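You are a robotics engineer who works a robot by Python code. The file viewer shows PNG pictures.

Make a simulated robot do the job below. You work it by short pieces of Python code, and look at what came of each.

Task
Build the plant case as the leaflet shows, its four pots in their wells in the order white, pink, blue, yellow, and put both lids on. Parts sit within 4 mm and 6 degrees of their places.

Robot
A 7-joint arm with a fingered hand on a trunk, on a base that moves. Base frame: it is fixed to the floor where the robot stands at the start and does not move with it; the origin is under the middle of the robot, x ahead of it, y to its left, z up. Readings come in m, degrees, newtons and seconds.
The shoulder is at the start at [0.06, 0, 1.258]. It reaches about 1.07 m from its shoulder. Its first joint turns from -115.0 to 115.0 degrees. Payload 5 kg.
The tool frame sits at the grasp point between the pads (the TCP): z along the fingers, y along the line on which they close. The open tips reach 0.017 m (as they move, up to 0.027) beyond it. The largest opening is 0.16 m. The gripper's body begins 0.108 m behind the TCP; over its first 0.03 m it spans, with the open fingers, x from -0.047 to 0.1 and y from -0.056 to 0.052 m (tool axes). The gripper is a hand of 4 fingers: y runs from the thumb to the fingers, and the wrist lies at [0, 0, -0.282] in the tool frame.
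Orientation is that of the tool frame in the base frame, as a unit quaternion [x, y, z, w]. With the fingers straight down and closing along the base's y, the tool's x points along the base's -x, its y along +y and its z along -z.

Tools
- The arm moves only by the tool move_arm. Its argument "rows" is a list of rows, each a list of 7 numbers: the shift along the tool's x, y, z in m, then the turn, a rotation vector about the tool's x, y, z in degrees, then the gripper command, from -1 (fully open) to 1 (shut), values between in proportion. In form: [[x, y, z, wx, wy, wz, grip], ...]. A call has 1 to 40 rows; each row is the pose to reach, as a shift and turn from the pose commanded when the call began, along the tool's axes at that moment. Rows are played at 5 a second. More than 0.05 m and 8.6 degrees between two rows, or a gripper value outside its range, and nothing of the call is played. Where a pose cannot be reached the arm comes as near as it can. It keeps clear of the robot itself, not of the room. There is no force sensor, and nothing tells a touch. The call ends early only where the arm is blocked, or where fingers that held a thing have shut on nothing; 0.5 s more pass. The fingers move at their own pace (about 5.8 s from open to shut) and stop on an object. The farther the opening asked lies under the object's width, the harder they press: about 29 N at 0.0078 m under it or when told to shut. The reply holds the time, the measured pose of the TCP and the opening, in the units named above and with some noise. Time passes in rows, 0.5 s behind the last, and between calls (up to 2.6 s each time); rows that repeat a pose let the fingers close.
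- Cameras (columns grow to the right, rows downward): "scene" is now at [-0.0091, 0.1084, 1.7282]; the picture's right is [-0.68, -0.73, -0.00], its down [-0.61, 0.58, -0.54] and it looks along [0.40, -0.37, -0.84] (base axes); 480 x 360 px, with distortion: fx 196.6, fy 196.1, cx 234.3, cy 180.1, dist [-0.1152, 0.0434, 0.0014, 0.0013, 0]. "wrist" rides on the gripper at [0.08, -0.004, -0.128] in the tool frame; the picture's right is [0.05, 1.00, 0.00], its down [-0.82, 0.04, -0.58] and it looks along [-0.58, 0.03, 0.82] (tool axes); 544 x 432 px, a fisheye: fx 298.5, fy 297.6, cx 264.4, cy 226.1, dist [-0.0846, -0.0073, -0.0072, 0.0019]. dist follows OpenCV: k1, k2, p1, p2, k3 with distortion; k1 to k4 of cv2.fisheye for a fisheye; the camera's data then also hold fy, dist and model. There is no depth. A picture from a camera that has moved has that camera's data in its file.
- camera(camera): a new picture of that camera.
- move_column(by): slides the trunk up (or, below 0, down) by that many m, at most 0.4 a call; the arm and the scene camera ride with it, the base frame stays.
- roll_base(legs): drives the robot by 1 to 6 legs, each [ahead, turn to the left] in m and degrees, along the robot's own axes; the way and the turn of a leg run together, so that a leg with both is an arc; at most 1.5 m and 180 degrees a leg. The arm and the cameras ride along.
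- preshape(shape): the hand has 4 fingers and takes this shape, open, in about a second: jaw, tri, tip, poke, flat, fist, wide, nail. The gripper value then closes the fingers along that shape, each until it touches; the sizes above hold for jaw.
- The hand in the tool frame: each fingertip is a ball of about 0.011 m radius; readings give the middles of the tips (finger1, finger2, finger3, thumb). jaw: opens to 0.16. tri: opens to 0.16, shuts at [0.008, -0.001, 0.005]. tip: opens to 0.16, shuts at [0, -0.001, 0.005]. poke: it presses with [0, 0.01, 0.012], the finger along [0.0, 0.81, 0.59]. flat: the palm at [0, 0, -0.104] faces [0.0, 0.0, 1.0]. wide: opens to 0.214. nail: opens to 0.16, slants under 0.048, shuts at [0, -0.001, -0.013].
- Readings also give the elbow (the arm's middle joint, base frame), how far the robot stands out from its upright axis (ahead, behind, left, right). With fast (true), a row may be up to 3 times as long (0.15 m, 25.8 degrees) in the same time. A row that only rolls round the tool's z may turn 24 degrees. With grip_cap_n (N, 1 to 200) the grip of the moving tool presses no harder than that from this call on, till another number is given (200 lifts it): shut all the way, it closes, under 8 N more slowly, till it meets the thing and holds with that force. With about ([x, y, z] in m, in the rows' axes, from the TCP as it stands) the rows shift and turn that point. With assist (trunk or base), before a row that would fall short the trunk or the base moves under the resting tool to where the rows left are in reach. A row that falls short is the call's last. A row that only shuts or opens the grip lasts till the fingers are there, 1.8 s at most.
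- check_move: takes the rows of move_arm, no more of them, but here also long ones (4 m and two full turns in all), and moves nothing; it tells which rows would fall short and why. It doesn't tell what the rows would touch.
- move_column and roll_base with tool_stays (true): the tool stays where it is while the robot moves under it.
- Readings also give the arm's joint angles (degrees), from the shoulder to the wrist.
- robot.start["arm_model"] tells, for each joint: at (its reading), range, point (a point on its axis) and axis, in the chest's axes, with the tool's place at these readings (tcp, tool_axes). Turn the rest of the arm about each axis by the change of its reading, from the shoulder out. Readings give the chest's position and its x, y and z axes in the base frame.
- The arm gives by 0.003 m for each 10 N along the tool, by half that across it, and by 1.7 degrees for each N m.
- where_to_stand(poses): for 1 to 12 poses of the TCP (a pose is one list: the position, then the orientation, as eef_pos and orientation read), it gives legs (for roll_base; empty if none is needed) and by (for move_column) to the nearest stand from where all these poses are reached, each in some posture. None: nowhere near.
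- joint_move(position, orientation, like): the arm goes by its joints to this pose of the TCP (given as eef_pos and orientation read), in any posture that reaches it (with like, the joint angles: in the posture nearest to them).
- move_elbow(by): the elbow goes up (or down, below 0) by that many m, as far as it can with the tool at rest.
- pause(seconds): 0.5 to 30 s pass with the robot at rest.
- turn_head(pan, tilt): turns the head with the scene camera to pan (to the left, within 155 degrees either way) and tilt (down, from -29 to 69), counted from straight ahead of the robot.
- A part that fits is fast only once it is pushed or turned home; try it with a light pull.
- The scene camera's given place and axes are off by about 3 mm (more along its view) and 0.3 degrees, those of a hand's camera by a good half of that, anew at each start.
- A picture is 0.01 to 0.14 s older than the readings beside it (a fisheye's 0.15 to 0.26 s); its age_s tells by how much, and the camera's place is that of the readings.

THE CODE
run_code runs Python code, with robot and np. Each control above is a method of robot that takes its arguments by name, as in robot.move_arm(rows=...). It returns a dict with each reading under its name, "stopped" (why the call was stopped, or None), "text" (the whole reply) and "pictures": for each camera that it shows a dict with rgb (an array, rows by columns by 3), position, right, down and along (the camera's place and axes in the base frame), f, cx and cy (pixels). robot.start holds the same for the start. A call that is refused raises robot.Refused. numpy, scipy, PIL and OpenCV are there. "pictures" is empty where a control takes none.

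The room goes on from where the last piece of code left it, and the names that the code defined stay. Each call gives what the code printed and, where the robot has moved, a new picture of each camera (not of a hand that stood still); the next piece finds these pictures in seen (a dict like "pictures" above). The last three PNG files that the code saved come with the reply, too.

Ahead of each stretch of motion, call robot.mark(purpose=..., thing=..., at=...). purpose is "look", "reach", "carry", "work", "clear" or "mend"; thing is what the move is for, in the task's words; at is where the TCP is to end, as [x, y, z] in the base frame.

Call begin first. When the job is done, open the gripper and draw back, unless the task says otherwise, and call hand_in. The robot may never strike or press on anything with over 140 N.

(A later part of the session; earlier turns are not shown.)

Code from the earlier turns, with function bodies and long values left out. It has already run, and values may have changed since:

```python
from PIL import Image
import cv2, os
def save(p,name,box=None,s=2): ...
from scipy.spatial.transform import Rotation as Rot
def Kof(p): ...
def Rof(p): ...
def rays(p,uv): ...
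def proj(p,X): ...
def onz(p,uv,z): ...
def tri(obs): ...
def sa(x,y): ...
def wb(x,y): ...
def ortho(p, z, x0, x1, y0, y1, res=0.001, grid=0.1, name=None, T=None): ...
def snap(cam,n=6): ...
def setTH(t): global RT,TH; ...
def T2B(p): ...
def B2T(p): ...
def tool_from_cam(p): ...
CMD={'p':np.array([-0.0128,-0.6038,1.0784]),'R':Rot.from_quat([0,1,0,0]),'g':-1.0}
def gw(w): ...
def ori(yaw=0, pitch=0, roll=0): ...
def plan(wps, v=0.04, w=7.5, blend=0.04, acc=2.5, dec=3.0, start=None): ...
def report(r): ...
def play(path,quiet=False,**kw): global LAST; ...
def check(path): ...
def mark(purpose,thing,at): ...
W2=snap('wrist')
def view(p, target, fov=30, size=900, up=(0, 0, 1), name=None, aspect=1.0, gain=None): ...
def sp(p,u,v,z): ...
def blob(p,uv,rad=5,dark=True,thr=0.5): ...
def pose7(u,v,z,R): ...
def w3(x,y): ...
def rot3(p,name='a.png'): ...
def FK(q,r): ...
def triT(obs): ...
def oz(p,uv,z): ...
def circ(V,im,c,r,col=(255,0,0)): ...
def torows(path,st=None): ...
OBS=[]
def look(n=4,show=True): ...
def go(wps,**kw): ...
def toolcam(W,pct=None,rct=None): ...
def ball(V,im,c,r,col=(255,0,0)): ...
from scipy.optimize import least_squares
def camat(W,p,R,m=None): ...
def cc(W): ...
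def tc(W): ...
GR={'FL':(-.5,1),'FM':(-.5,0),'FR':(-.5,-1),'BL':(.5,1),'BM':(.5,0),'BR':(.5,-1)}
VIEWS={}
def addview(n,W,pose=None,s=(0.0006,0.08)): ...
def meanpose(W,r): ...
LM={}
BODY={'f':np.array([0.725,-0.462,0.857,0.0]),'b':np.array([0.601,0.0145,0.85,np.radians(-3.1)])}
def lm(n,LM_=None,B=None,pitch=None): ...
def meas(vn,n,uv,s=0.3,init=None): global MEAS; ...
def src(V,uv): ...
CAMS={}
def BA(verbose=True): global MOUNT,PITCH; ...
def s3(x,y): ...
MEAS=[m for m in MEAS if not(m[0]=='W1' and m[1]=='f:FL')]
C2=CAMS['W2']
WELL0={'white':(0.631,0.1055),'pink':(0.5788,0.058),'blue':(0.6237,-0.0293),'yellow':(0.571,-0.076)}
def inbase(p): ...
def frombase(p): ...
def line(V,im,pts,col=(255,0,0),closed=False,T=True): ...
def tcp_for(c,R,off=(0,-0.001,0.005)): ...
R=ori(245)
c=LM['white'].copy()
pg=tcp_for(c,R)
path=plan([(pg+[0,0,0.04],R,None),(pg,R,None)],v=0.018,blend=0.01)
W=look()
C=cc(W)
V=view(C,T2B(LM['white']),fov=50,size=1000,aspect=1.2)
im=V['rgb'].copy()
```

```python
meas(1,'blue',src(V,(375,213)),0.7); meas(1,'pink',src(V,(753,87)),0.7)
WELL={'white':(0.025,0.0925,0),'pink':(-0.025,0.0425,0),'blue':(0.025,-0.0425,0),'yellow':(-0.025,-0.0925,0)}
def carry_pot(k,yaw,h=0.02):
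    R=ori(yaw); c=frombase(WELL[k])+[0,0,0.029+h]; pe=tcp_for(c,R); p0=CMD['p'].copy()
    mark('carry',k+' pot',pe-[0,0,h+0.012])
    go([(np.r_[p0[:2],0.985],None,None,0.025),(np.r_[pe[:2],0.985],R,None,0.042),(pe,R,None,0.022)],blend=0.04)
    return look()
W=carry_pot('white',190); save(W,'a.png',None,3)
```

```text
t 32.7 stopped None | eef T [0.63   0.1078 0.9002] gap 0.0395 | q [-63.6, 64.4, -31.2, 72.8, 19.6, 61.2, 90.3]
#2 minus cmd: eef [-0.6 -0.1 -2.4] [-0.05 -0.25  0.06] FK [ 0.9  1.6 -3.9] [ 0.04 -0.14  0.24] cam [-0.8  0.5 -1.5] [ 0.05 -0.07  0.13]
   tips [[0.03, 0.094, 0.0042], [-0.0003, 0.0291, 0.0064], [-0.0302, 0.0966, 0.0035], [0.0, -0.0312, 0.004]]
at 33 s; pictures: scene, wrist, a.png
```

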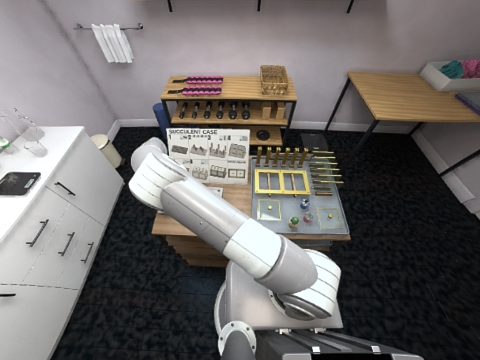

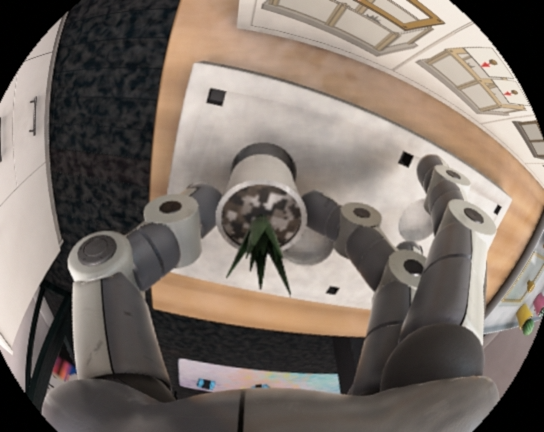

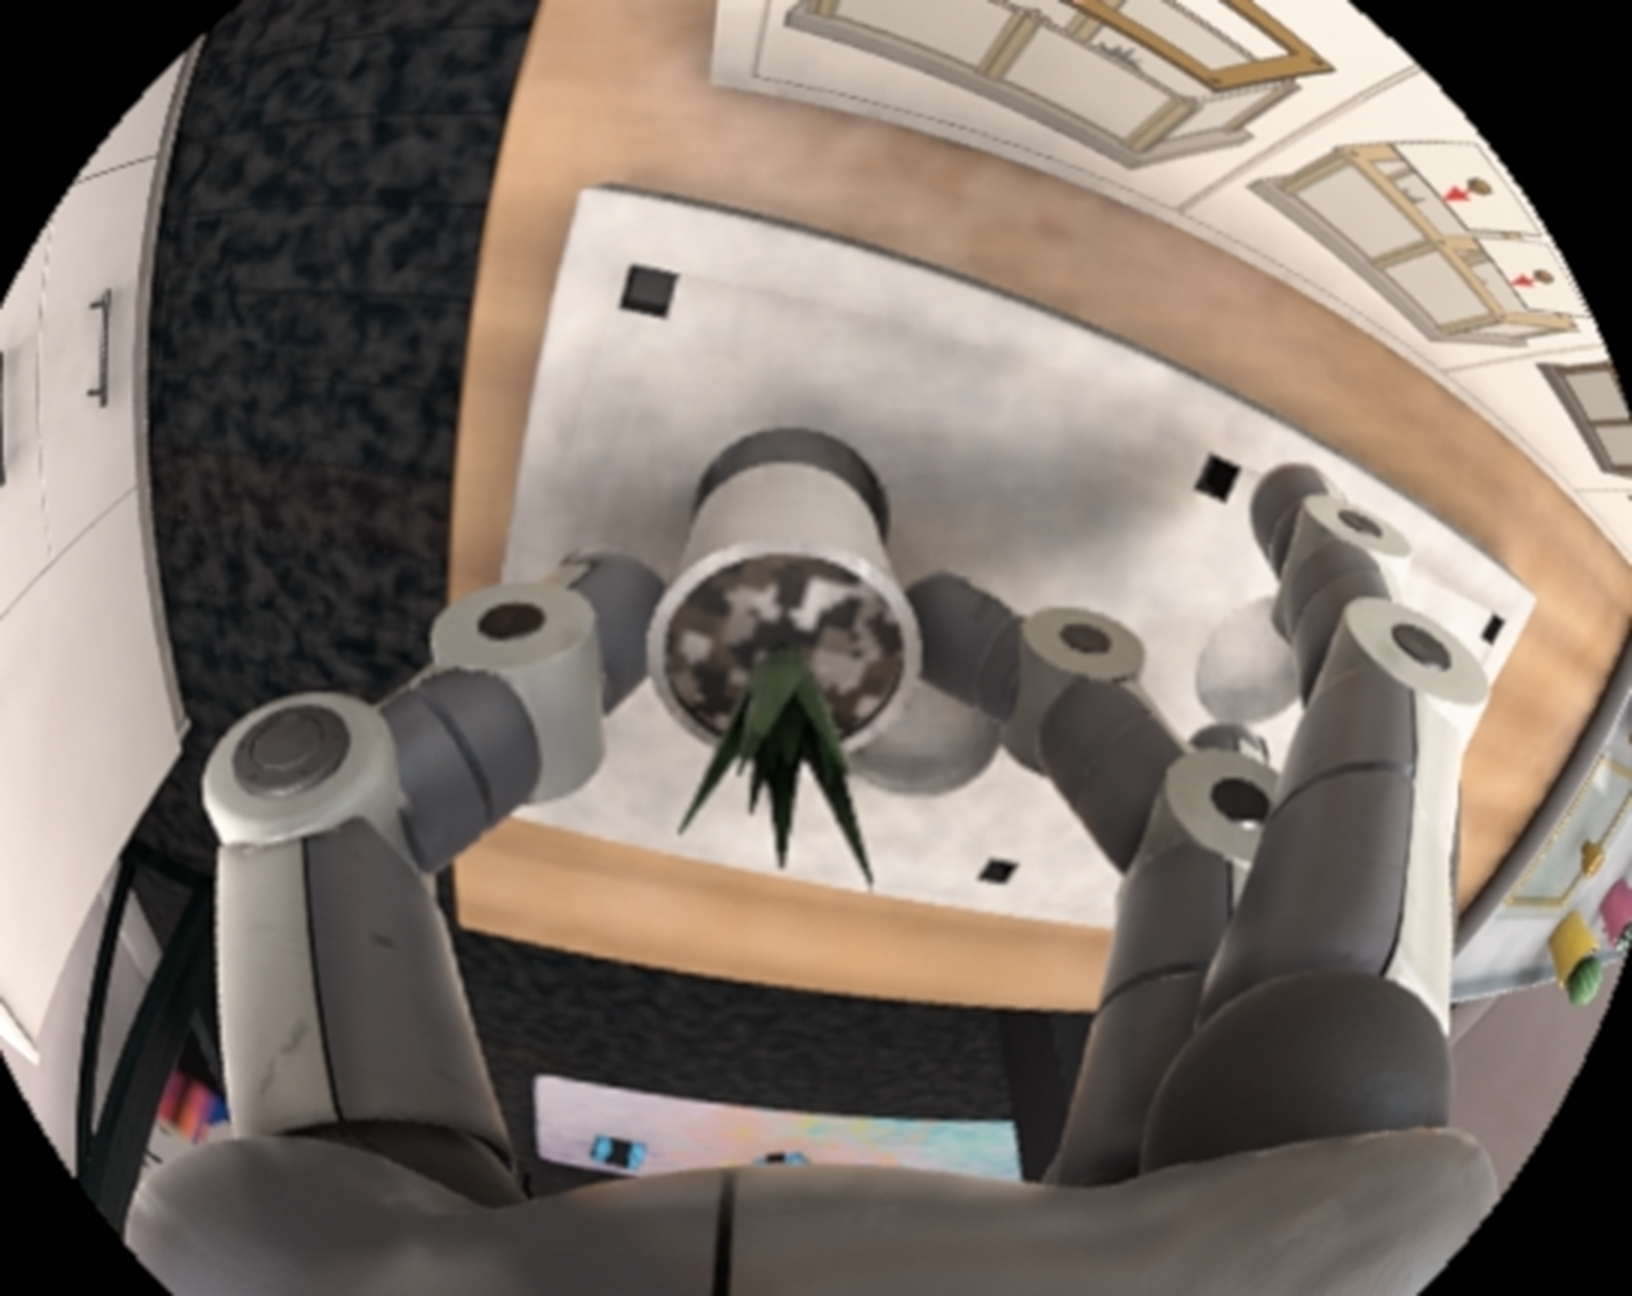

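```python
from scipy.ndimage import map_coordinates, gaussian_filter1d
def sample(W,uv):
    im=np.asarray(W['rgb'],float); return np.stack([map_coordinates(im[...,c],[uv[...,1],uv[...,0]],order=1,mode='nearest') for c in range(3)],-1)
def edgefit(C,model,x0,sig,rng=(4,2.5,1.5),minsig=3,verbose=True):
    # model(x) -> list of 3D polylines in C's frame
    x0=np.array(x0,float); x=x0.copy(); sig=np.array(sig,float)
    for r_ in rng:
        U=[proj(C,m) for m in model(x)]; N=[]
        for u in U:
            t=np.gradient(u,axis=0); t/=np.linalg.norm(t,axis=1,keepdims=True); N.append(np.c_[-t[:,1],t[:,0]])
        U=np.concatenate(U); N=np.concatenate(N); s=np.arange(-r_-2,r_+2.01,0.1)
        pr=sample(C,U[:,None]+s[None,:,None]*N[:,None]); g=np.linalg.norm(gaussian_filter1d(pr,6,axis=1,order=1),axis=2)*10
        g[:,np.abs(s)>r_]=0; j=g.argmax(1); gm=g.max(1); ok=(gm>minsig)&(np.abs(s[j])<r_-0.15)
        E=U+s[j][:,None]*N
        f=lambda y: np.r_[(((np.concatenate([proj(C,m) for m in model(y)])-E)*N).sum(1))[ok]/0.6,(y-x0)/sig]
        sol=least_squares(f,x,x_scale=sig,loss='cauchy',f_scale=1.0); x=sol.x
    if verbose: print('edgefit n',ok.sum(),'/',len(ok),'med px %.2f'%(np.median(np.abs(sol.fun[:ok.sum()]))*0.6))
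    return x
def arc(c,r,a0,a1,R=None,n=25):
    t=np.radians(np.linspace(a0,a1,n)); p=r*np.c_[np.cos(t),np.sin(t),0*t]
    return (p if R is None else R.apply(p))+c
def potmodel(x):
    # tool frame: rim centre xyz, tilt about x, y, rim radius, foot radius
    R=Rot.from_rotvec([x[3],x[4],0]); c=x[:3]
    return [arc(c,x[5],-135,135,R,40),arc(c+R.apply([0,0,0.04]),x[6],-70,70,R,30)]
def holes(i,ks,body='b',rad=None):
    W=OBS[i]; C=cc(W); addview(i,W,s=(0.0008,0.1))
    for k in ks:
        X=T2B(lm(body+':'+k)); d=np.linalg.norm(X-C['position']); r_=rad or int(298*(0.0095 if body=='b' else 0.0055)/d)+1
        uv=proj(C,X)[0]; b=blob(W,uv,r_); meas(i,body+':'+k,b); print('  hole',k,np.round(b,1),np.round((oz(C,b,BODY[body][2])[0]-lm(body+':'+k))[:2]*1000,1))
addview('W2b',W2,VIEWS['W2'][1],(0.002,0.15))
MEAS=[(('W2b',)+m[1:] if m[0]=='W2' and m[1].startswith('b:') else m) for m in MEAS]
holes(2,['BL','BM','FM']); meas(2,'b:BR',blob(W,s3(1493,630),5),0.6)
BA(False)
def potcheck(i,k):
    W=OBS[i]; Ct=tc(W)
    x=edgefit(Ct,potmodel,[0,0,-0.006,0,0,0.0228,0.0185],[.003,.003,.001,.03,.05,.0005,.001]); print('pot',x[:3]*1000,np.degrees(x[3:5]),x[5:]*1000)
    foot=x[:3]+Rot.from_rotvec([x[3],x[4],0]).apply([0,0,0.04])
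    C=CAMS[i]; Rt=Rof(C)@Rof(Ct).T; toB=lambda p: (np.asarray(p)-Ct['position'])@Rt.T+C['position']
    e=B2T(toB(foot))-frombase(WELL[k]); print('foot in tool',foot*1000,'foot minus well top (mm)',e*1000)
    V=view(C,toB([0,0,0.015]),fov=32,size=800,aspect=1.2); im=V['rgb'].copy()
    for m in potmodel(x): line(V,im,toB(m),T=False)
    circ(V,im,frombase(WELL[k]),0.0215,(0,255,0)); Image.fromarray(im).save('a.png')
    return e
e=potcheck(2,'white')
```

```text
hole BL [215.6  96.6] [-1.4 -3. ]
  hole BM [408.5 160.9] [-2.6 -8.1]
  hole FM [332.2 290. ] [-4.3 -4.3]
mount mm [ 1.5753  1.6258 -0.4613] +- [0.7566 0.7355 1.4723] deg [-0.0067 -0.1085  0.0157] pitch 0.1348+-0.0005
f [ 0.7249 -0.4576  0.8585] yaw -0.09 +- [0.868  0.7441 1.7925]
b [0.5997 0.0156 0.8535] yaw -3.38 +- [0.9422 0.9615 1.9301]
 view W2b [-0.9 -2.1  2.7] [ 0.01  0.03 -0.25] 5 []
 view 2 [ 0.1  0.3 -0.4] [-0.04  0.12  0.09] 4 [('b:BM', 1.9), ('b:FM', 0.7), ('b:BR', 1.4)]
edgefit n 66 / 70 med px 0.10
pot [-0.9699  0.4064 -6.1598] [0.3639 0.8632] [22.8664 19.0932]
foot in tool [-0.3673  0.1524 33.8349] foot minus well top (mm) [ 0.26    1.5296 14.8266]
at 33 s; pictures: a.png
```

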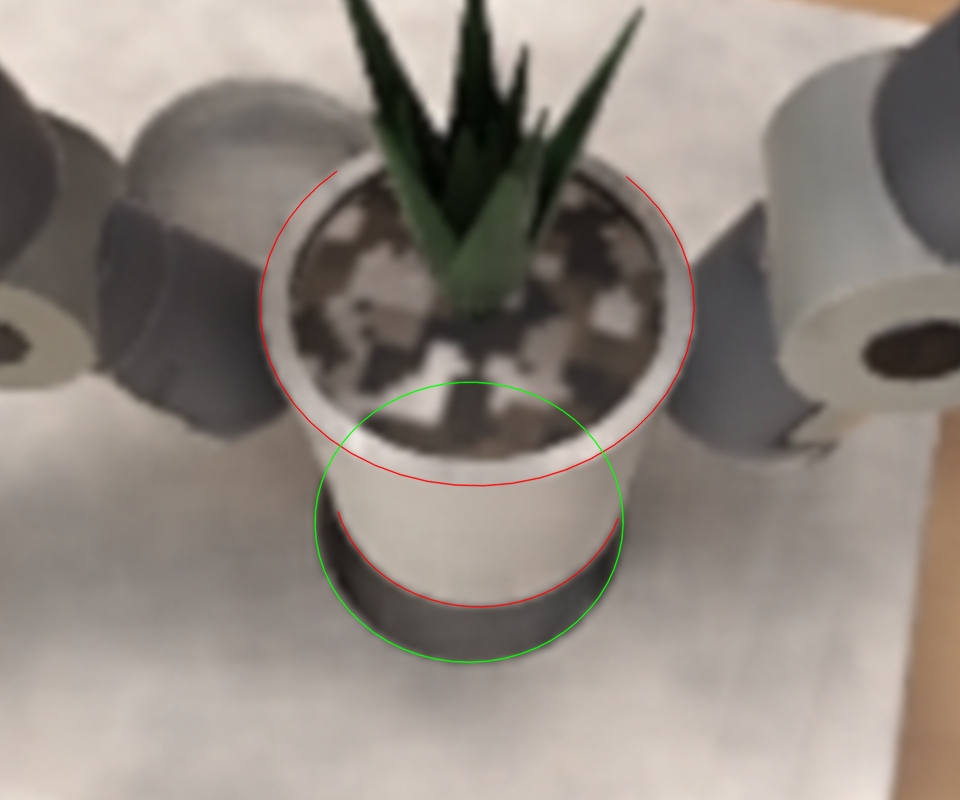

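```python
def sqmodel(c,hs,yaw,sides=(0,1,2,3),n=7,frac=0.7):
    out=[]
    for s in sides:
        R=Rot.from_euler('z',yaw+s*np.pi/2); t=np.linspace(-frac,frac,n)*hs
        out.append(T2B(c+R.apply(np.c_[np.full(n,hs),t,0*t])))
    return out
def bholes(i,ks,C=None):
    W=OBS[i]; C=C or CAMS.get(i) or cc(W); addview(i,W,s=(0.0008,0.1))
    for k in ks:
        X=lm('b:'+k)
        x=edgefit(C,lambda x: sqmodel(X+[x[0],x[1],0],x[2],BODY['b'][3]),[0,0,0.0056],[.004,.004,.0003],rng=(3.5,2.5,1.5,1.2),verbose=False)
        meas(i,'b:'+k,proj(C,T2B(X+[x[0],x[1],0]))[0],0.25); print('  hole',k,np.round(x*1000,1))
bholes(2,['BL','BM','FM','BR']); BA(False); e=potcheck(2,'white')
```

```text
hole BL [0.1 0.1 5. ]
  hole BM [0.4 1.4 4.9]
  hole FM [0.5 0.7 4.8]
  hole BR [0.7 2.4 4.8]
mount mm [ 0.9995  1.6953 -0.4018] +- [0.7215 0.7093 1.463 ] deg [0.0284 0.0568 0.0052] pitch 0.1349+-0.0005
f [ 0.725  -0.4577  0.8579] yaw -0.09 +- [0.8504 0.728  1.7655]
b [0.5997 0.0158 0.8517] yaw -3.27 +- [0.9219 0.9403 1.8366]
 view W2b [-0.7 -1.8  1.6] [-0.01  0.   -0.17] 5 []
 view 2 [ 0.1  0.3 -0.2] [-0.01 -0.05  0.07] 4 []
edgefit n 66 / 70 med px 0.12
pot [-1.0407  0.4046 -6.092 ] [0.3785 0.9836] [22.8167 19.0596]
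foot in tool [-0.3541  0.1404 33.9012] foot minus well top (mm) [ 0.6079  1.273  16.7235]
at 33 s; pictures: a.png
```

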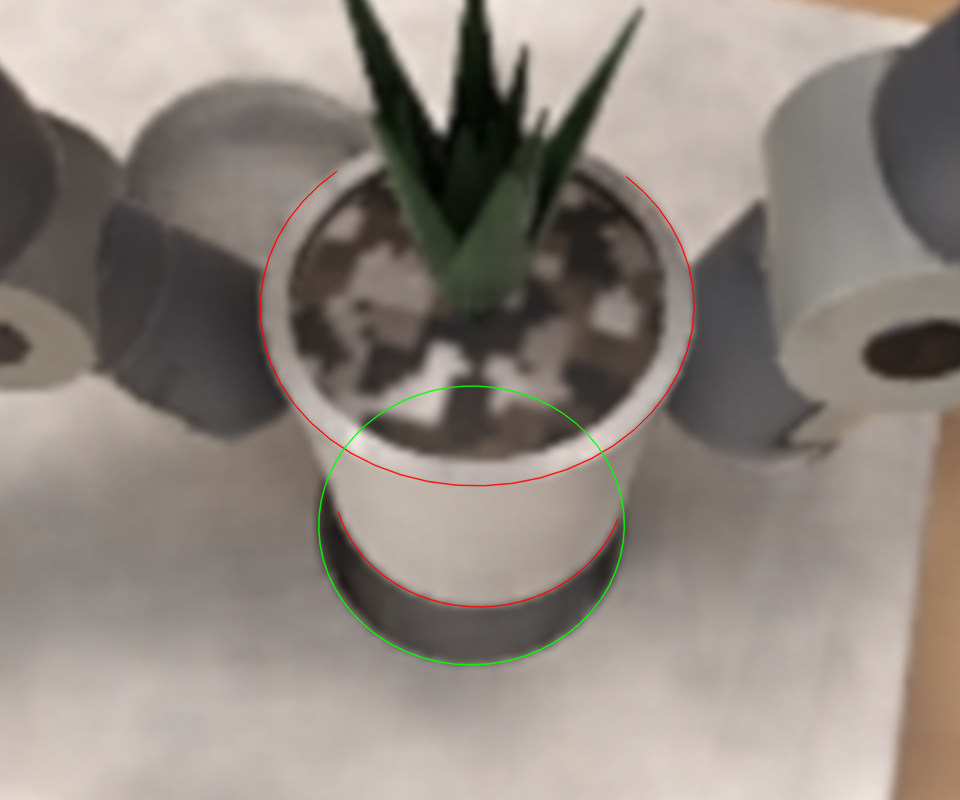

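```python
def pnp(i,ks,body='b',extra=None,verbose=True):
    # true tool shift from the commanded pose, by the base's holes
    W=OBS[i]; C=cc(W); uvs=[]
    for k in ks:
        X=lm('b:'+k)
        x=edgefit(C,lambda x: sqmodel(X+[x[0],x[1],0],x[2],BODY['b'][3]),[0,0,0.005],[.004,.004,.0003],rng=(4.5,3,1.5,1.2),verbose=False)
        uvs.append(proj(C,T2B(X+[x[0],x[1],0]))[0])
    p,R=W['cmd']; Xs=T2B([lm('b:'+k) for k in ks])
    cam=lambda d: camat(W,p+T2B(d[:3]),Rot.from_rotvec(T2B(d[3:]))*R)
    sol=least_squares(lambda d: np.r_[(proj(cam(d),Xs)-uvs).ravel()/0.25,d[:3]/0.004,d[3:]/np.radians(0.15)],np.zeros(6),x_scale=.001,loss='soft_l1',f_scale=2)
    d=sol.x; CAMS[i]=cam(d); W['true']=(p+T2B(d[:3]),Rot.from_rotvec(T2B(d[3:]))*R)
    if verbose: print('pnp shift mm',np.round(d[:3]*1000,2),'deg',np.round(np.degrees(d[3:]),2),'res px',np.round(sol.fun[:2*len(ks)]*0.25,1))
    return d
pe=CMD['p']-T2B([e[0],e[1],0]); 
mark('carry','white pot',pe-[0,0,e[2]+0.0135])
go([(pe-[0,0,0.010],None,None,0.008),(pe-[0,0,e[2]+0.0135],None,None,0.006)],blend=0.003)
W=look(); pnp(3,['BL','FM']); e=potcheck(3,'white')
```

```text
t 34.5 stopped None | eef T [0.6299 0.1071 0.8723] gap 0.0395 | q [-63.0, 66.8, -30.2, 72.4, 21.2, 58.6, 90.6]
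#3 minus cmd: eef [-0.2  0.4 -0.1] [-0.05 -0.25  0.06] FK [ 0.7  0.5 -1.8] [ 0.04 -0.18  0.24] cam [-0.5  0.5 -1. ] [ 0.07 -0.27  0.13]
   tips [[0.03, 0.094, 0.0042], [-0.0003, 0.0291, 0.0064], [-0.0302, 0.0966, 0.0035], [0.0, -0.0312, 0.004]]
pnp shift mm [-0.22 -0.68  1.83] deg [ 0.02 -0.02  0.14] res px [-0.   0.   0.1 -0. ]
edgefit n 63 / 70 med px 0.39
pot [-2.1598  0.2688 -5.7413] [ 2.3729 -4.4282] [22.8682 22.0365]
foot in tool [-5.2473 -1.3857 34.1051] foot minus well top (mm) [ -5.4382  -0.2899 -11.6303]
at 35 s; pictures: scene, wrist, a.png
```

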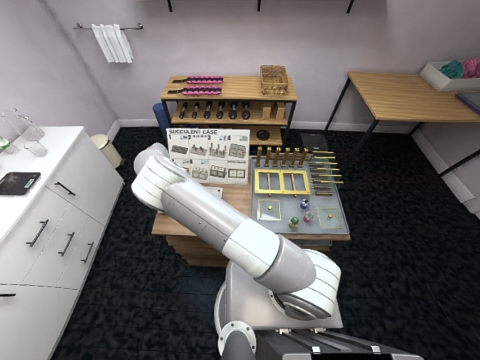

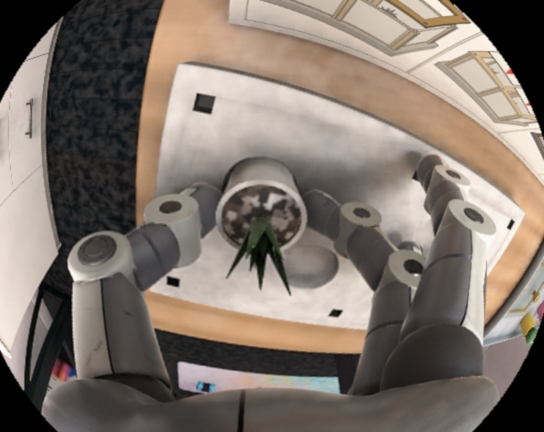

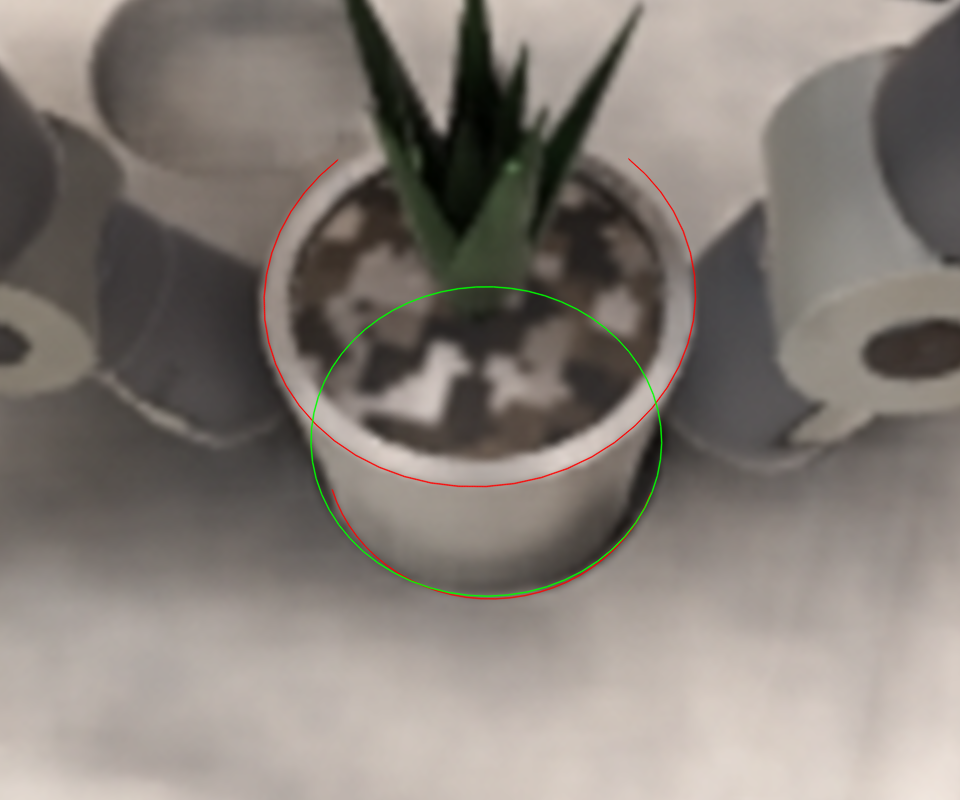

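```python
print('tray corner',triT([(CAMS['W2'],w3(1372,1250)),(CAMS[0],s3(172,135)),(CAMS['W1'],wb(858,735))]))
def release_and_reach(thing_old,w_open,ztravel,thing,R,pg,ph,w_next,vup=0.022):
    p0=CMD['p'].copy()
    mark('clear',thing_old,np.r_[p0[:2],ztravel])
    play([(p0,CMD['R'],gw(w_open))],grip_cap_n=200,quiet=True); print('gap',LAST['finger_gap'],LAST['fingertips'])
    mark('reach',thing,pg)
    go([(np.r_[p0[:2],ztravel],None,None,vup),(np.r_[ph[:2],max(ztravel,ph[2]+0.02)],R,gw(w_next),0.046),(ph,R,None,0.025)],blend=0.03)
    return look()
R=ori(148); c=LM['pink'].copy(); c[2]=0.857; pg=tcp_for(c,R,(0,0,0.005))
W=release_and_reach('white pot',0.062,0.985,'pink pot',R,pg,pg+[0,0,0.07],0.062)
ortho(cc(W),0.868,0.42,0.66,-0.72,-0.44,0.00025,grid=0.02,name='a.png',T=T2B); print(LM)
```

```text
tray corner (array([ 0.444 , -0.2996,  0.8371]), [0.0009, 0.0009, 0.0002])
gap 0.0613 [[0.0299, 0.125, -0.0143], [0.0004, 0.0413, 0.0063], [-0.03, 0.1197, -0.0119], [0.0001, -0.0428, 0.0043]]
t 41.3 stopped None | eef T [ 0.5185 -0.5692  0.9325] gap 0.0617 | q [-4.6, 36.6, -38.0, 131.8, 43.6, 32.0, 40.1]
#4 minus cmd: eef [-0.3 -0.4  0.5] [-0.1   0.13  0.  ] FK [ 0.6  0.6 -0.2] [-0.14  0.15 -0.12] cam [-0.9 -1.1  0.4] [-0.07  0.05 -0.13]
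   tips [[0.0298, 0.1239, -0.0151], [0.0004, 0.0413, 0.0063], [-0.0295, 0.1213, -0.0128], [0.0001, -0.0428, 0.0043]]
{'white': array([ 0.5808, -0.497 ,  0.8668]), 'blue': array([ 0.5923, -0.5642,  0.8669]), 'pink': array([ 0.5188, -0.5688,  0.8662]), 'yellow': array([ 0.4863, -0.491 ,  0.8652]), 'knobL': array([ 0.5689, -0.3859,  0.8528]), 'knobR': array([ 0.5284, -0.6869,  0.8497])}
at 41 s; pictures: scene, wrist, a.png
```

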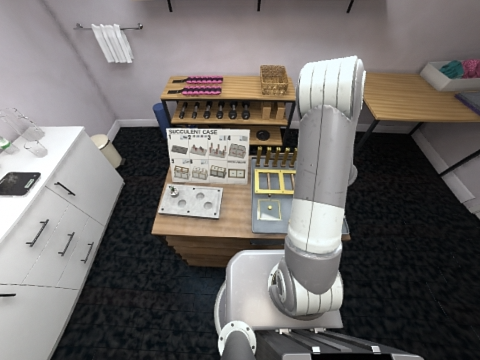

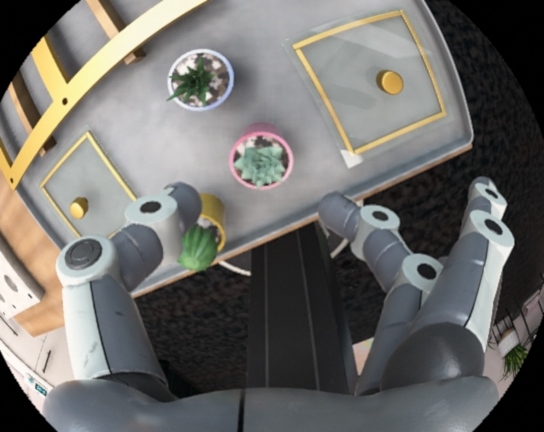

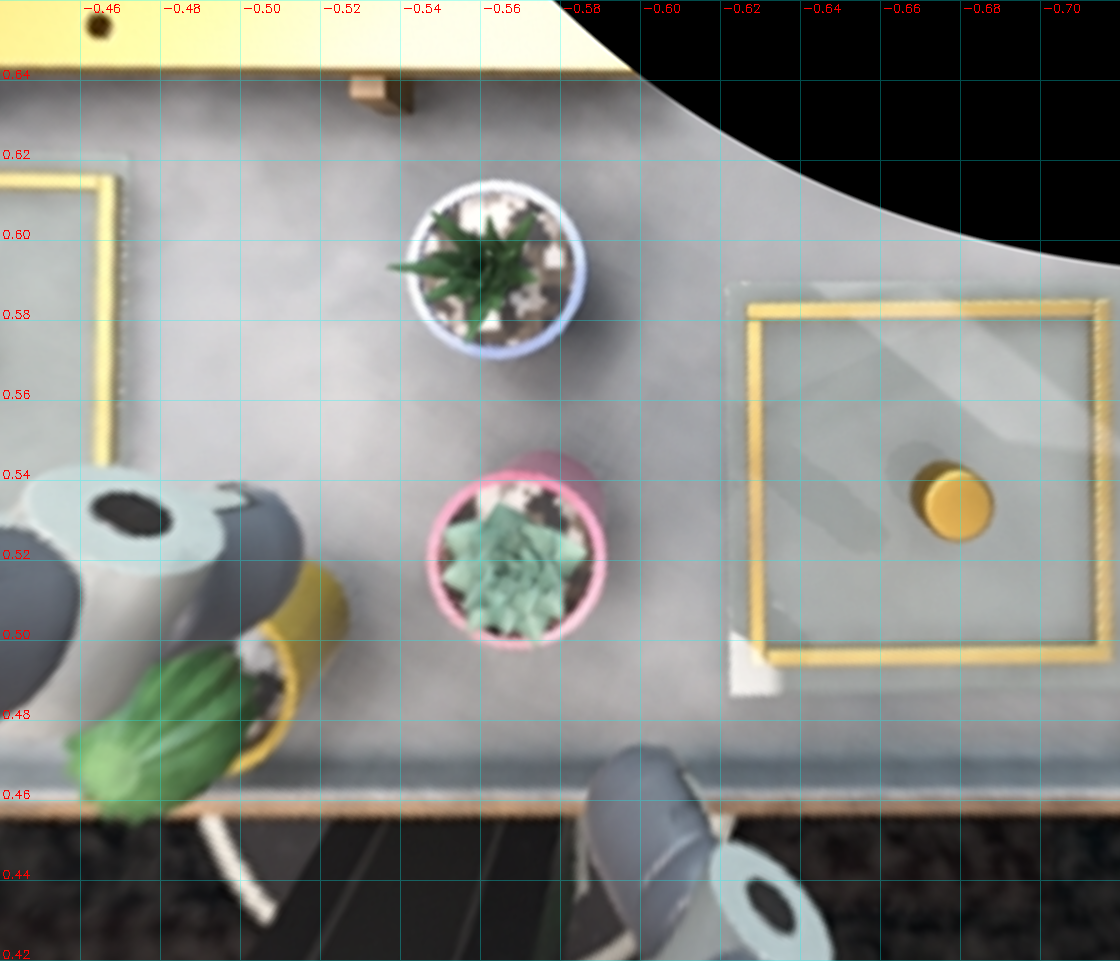

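```python
def rimfit(C,c,a0=0,a1=350):
    x=edgefit(C,lambda x:[T2B(arc(np.r_[x[:2],c[2]],x[2],a0,a1,n=40))],[c[0],c[1],0.0225],[.003,.003,.0005],verbose=False); return np.r_[x[:2],c[2]]
addview(4,W); C=cc(W)
for k in ('pink','blue'):
    c=rimfit(C,LM[k]); print(k,c); meas(4,k,proj(C,T2B(c))[0],0.4)
holes(4,['FM'],'f'); meas(4,'knobR',sp(C,0.5337,-0.6793,0.868),0.5)
BA(False); print(LM)
def grab_pot(k,R):
    c=LM[k].copy(); c[2]=0.857; pg=tcp_for(c,R,(0,0,0.005))
    path=plan([(pg+[0,0,0.04],R,None),(pg,R,None)],v=0.018,blend=0.01); path.append((pg,R,gw(0.0372)))
    mark('reach',k+' pot',pg); play(path); return look()
W=grab_pot('pink',R); save(W,'a.png',(120,90,420,340),3)
```

```text
pink [ 0.5202 -0.5699  0.8662]
blue [ 0.5929 -0.5651  0.8669]
  hole FM [ 64.5 101.1] [-0.8  0.5]
mount mm [ 0.982   1.4769 -0.4531] +- [0.6307 0.5935 1.4237] deg [-0.04    0.0435  0.0114] pitch 0.1347+-0.0005
f [ 0.7247 -0.4575  0.8585] yaw -0.08 +- [0.7853 0.6395 1.7251]
b [0.5997 0.0159 0.8521] yaw -3.28 +- [0.8781 0.9025 1.8213]
 view 2 [ 0.1  0.3 -0.2] [ 0.01 -0.04  0.07] 4 []
 view 4 [-0.1  0.1  0.8] [-0.02  0.01 -0.09] 4 []
{'white': array([ 0.5808, -0.4969,  0.867 ]), 'blue': array([ 0.5926, -0.5646,  0.8664]), 'pink': array([ 0.5192, -0.5693,  0.8656]), 'yellow': array([ 0.4864, -0.491 ,  0.8652]), 'knobL': array([ 0.569 , -0.386 ,  0.8531]), 'knobR': array([ 0.5281, -0.6862,  0.8502])}
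t 44.0 stopped None | eef T [ 0.5171 -0.5714  0.8616] gap 0.0410 | q [6.2, 44.8, -25.5, 129.5, 58.8, 22.5, 30.4]
#5 minus cmd: eef [-2.1 -2.1 -0.4] [-0.1   0.13  0.  ] FK [-0.8 -0.1 -0.8] [-0.15  0.09 -0.12] cam [-0.7 -1.8  0. ] [-0.13  0.02 -0.21]
   tips [[0.0304, 0.1099, -0.0029], [-0.0002, 0.0285, 0.0045], [-0.0301, 0.107, -0.0008], [-0.0002, -0.0315, 0.0033]]
at 44 s; pictures: scene, wrist, a.png
```

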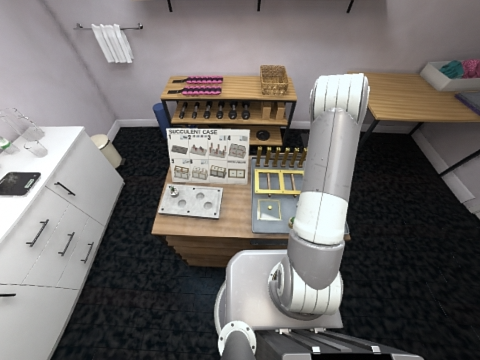

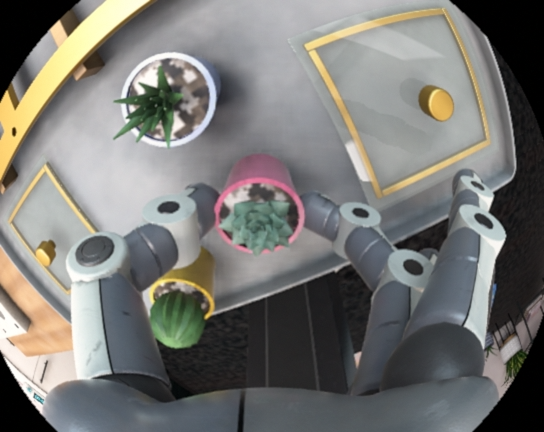

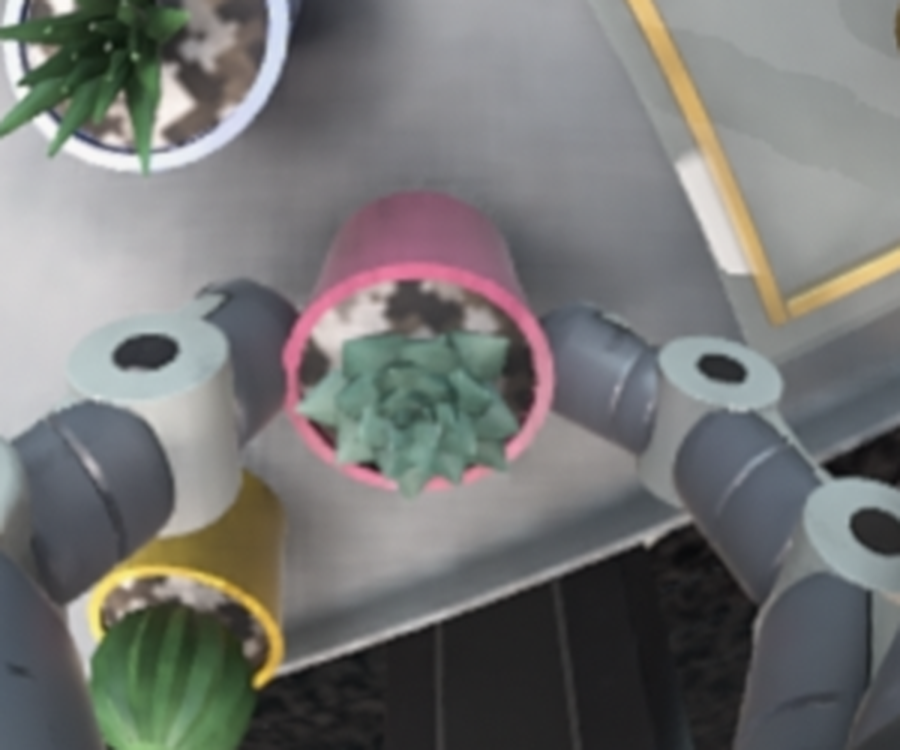

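```python
def carry_pot(k,yaw,h=0.016,zt=0.98):
    R=ori(yaw); c=frombase(WELL[k])+[0,0,0.029+h]; pe=tcp_for(c,R,(0,0,0.005)); p0=CMD['p'].copy()
    mark('carry',k+' pot',pe-[0,0,h+0.012])
    go([(np.r_[p0[:2],zt],None,None,0.025),(np.r_[pe[:2],zt],R,None,0.042),(pe,R,None,0.022)],blend=0.04)
    return look()
W=carry_pot('pink',190); i=len(OBS)-1
print({k:proj(cc(W),T2B(lm('b:'+k)))[0].round() for k in GR})
pnp(i,['BL','BM']); e=potcheck(i,'pink')
```

```text
t 49.5 stopped None | eef T [0.5765 0.06   0.8985] gap 0.0404 | q [-67.6, 56.5, -30.5, 90.7, 24.6, 50.9, 88.9]
#6 minus cmd: eef [-0.7  0.3 -3.6] [-0.14  0.08 -0.17] FK [-0.2  1.5 -4. ] [-0.06  0.19 -0.2 ] cam [-0.8 -1.  -3.3] [-0.02  0.2  -0.25]
   tips [[0.03, 0.0954, 0.0054], [0.0, 0.0284, 0.0059], [-0.0296, 0.1048, 0.0007], [0.0001, -0.0317, 0.0042]]
{'FL': array([127., 194.]), 'FM': array([300., 235.]), 'FR': array([428., 265.]), 'BL': array([159.,  14.]), 'BM': array([370.,  65.]), 'BR': array([494., 146.])}
pnp shift mm [-1.18 -0.76  0.81] deg [ 0.02 -0.   -0.28] res px [ 0.  -0.2 -0.1  0.2]
edgefit n 66 / 70 med px 0.11
pot [-0.1153 -0.7069 -5.6835] [ 0.7987 -0.0514] [22.4691 19.0895]
foot in tool [-0.1512 -1.2645 34.3126] foot minus well top (mm) [-1.5403  0.4695 16.5024]
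at 49 s; pictures: scene, wrist, a.png
```

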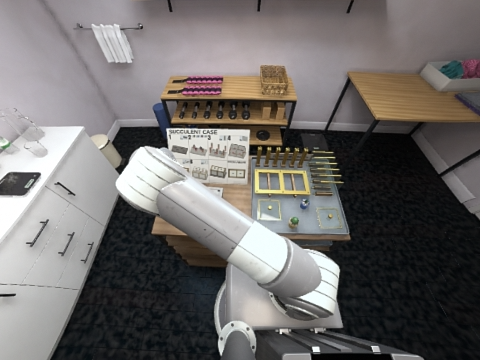

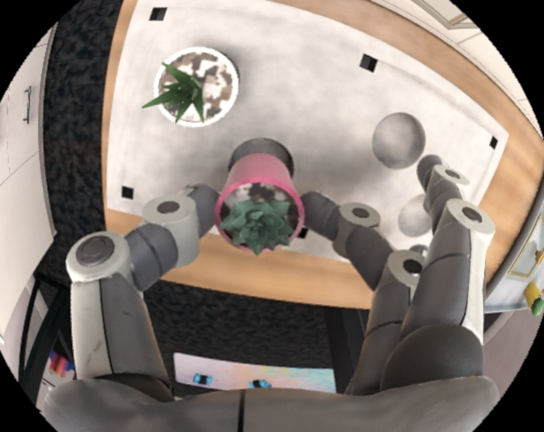

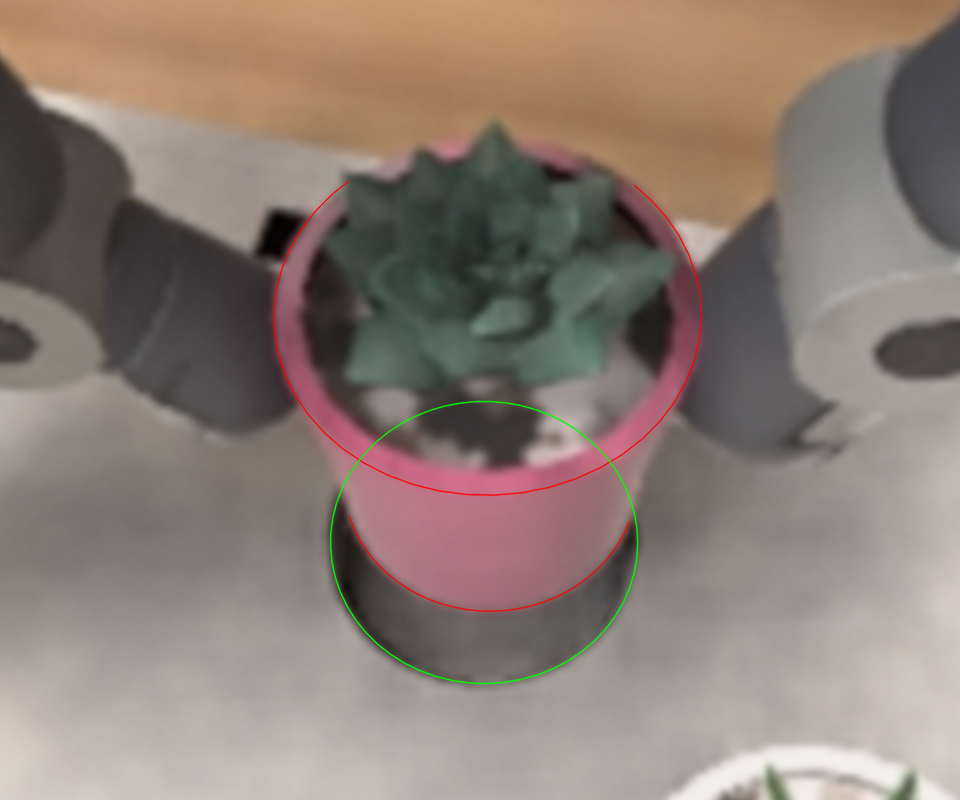

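```python
bholes(i,['BL','BM','BR','FL']); BA(False); e=potcheck(i,'pink')
print('white rim',inbase(rimfit(CAMS[i],frombase(WELL['white'])+[0,0,0.028])))
def seat_pot(k,e):
    pe=CMD['p']-T2B([e[0],e[1],0])
    mark('carry',k+' pot',pe-[0,0,e[2]+0.0135])
    go([(pe-[0,0,0.010],None,None,0.008),(pe-[0,0,e[2]+0.0135],None,None,0.006)],blend=0.003)
    return look()
assert np.abs(e[:2]).max()<0.004
W=seat_pot('pink',e)
```

```text
hole BL [-0.1 -0.   5.1]
  hole BM [ 0.2 -0.   5. ]
  hole BR [0.4 0.3 4.8]
  hole FL [-0.  -0.2  4.9]
mount mm [ 0.8938  1.4757 -0.4034] +- [0.6176 0.5661 1.4185] deg [-0.0443  0.043   0.017 ] pitch 0.1347+-0.0004
f [ 0.7246 -0.4576  0.8586] yaw -0.08 +- [0.7783 0.6355 1.7144]
b [0.6004 0.0162 0.8516] yaw -3.11 +- [0.752  0.7406 1.7132]
 view 4 [-0.   0.1  0.8] [-0.02  0.01 -0.09] 4 []
 view 6 [-0.6 -0.4  0.4] [-0.03  0.   -0.16] 4 []
edgefit n 66 / 70 med px 0.12
pot [-0.1706 -0.7083 -5.6769] [ 0.8084 -0.1238] [22.4593 19.1086]
foot in tool [-0.257  -1.2726 34.319 ] foot minus well top (mm) [-1.6387  0.5909 16.5898]
white rim [0.0246 0.0918 0.028 ]
t 51.3 stopped None | eef T [0.5786 0.0588 0.8726] gap 0.0410 | q [-66.4, 59.2, -29.2, 89.8, 26.5, 48.5, 88.7]
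#7 minus cmd: eef [-0.1 -0.4  0.6] [ 0.    0.   -0.17] FK [-0.1 -1.7  1.2] [-0.01  0.07 -0.32] cam [-0.9  0.7  0.5] [-0.02  0.07 -0.21]
   tips [[0.03, 0.0954, 0.0054], [0.0008, 0.0285, 0.005], [-0.0296, 0.1048, 0.0007], [0.0003, -0.033, 0.0056]]
at 51 s; pictures: scene, wrist, a.png
```

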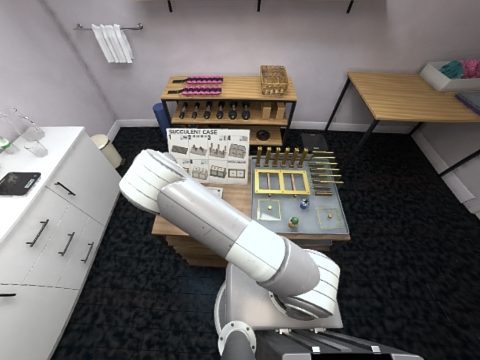

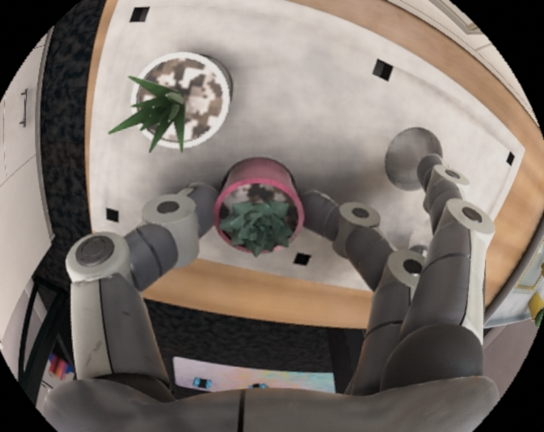

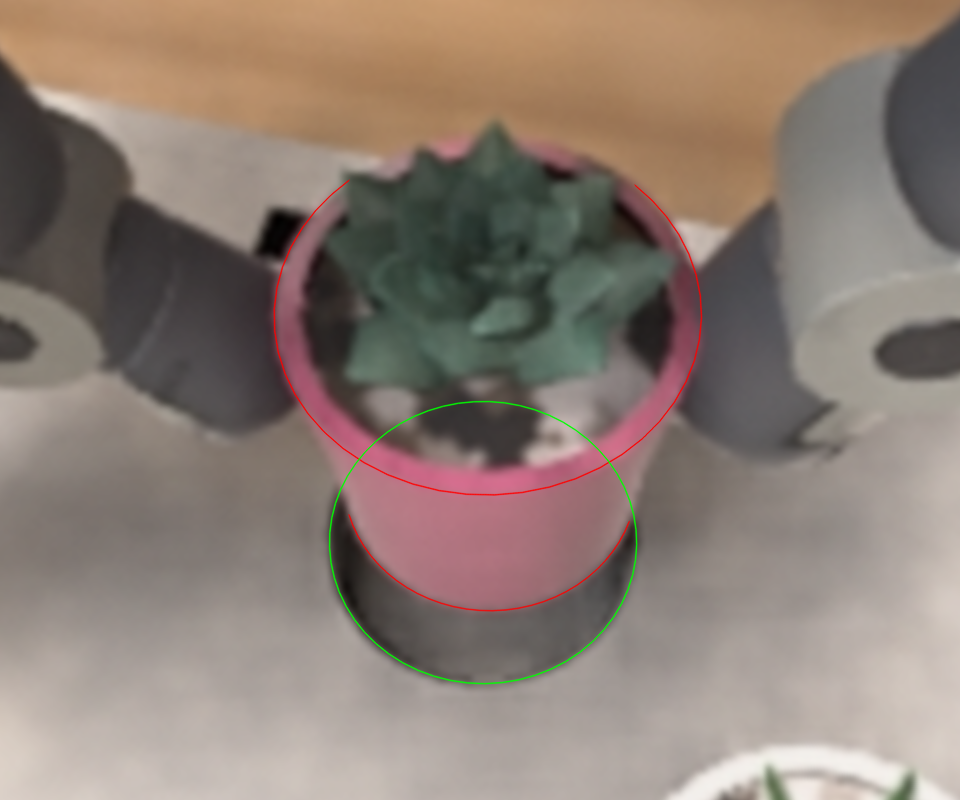

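```python
d=pnp(7,['BL','BM','BR','FL','FM']); print('foot depth',(e[2]-(e[2]+0.0135)+d[2]-0.0004)*1000)
assert d[2]<0.004
R=ori(177); c=LM['blue'].copy(); c[2]=0.857; pg=tcp_for(c,R,(0,0,0.005))
W=release_and_reach('pink pot',0.062,0.99,'blue pot',R,pg,pg+[0,0,0.07],0.062)
c=rimfit(cc(W),LM['blue']); print(c,LM['blue']); save(W,'a.png',None,3)
```

```text
pnp shift mm [ 0.15 -0.59  2.96] deg [ 0.04  0.01 -0.17] res px [-0.1 -0.2 -0.1  0.  -0.1  0.1  0.  -0.   0.1  0. ]
foot depth -10.938727275830644
gap 0.0614 [[0.03, 0.1254, -0.0155], [-0.0003, 0.0413, 0.0058], [-0.0305, 0.1227, -0.0132], [0.0005, -0.0424, 0.004]]
t 57.9 stopped None | eef T [ 0.5939 -0.5668  0.9336] gap 0.0616 | q [-3.6, 40.0, -33.5, 120.5, 32.6, 36.7, 25.0]
#8 minus cmd: eef [ 1.4 -2.1  1.6] [-0.26  0.19 -0.26] FK [ 0.7 -1.   1. ] [-0.19  0.16 -0.21] cam [-0.  -1.5  1.2] [-0.14  0.15 -0.3 ]
   tips [[0.0298, 0.1192, -0.0105], [-0.0003, 0.0413, 0.0058], [-0.0301, 0.1251, -0.0151], [0.0005, -0.0424, 0.004]]
[ 0.5932 -0.5632  0.8665] [ 0.5926 -0.5646  0.8665]
at 58 s; pictures: scene, wrist, a.png
```

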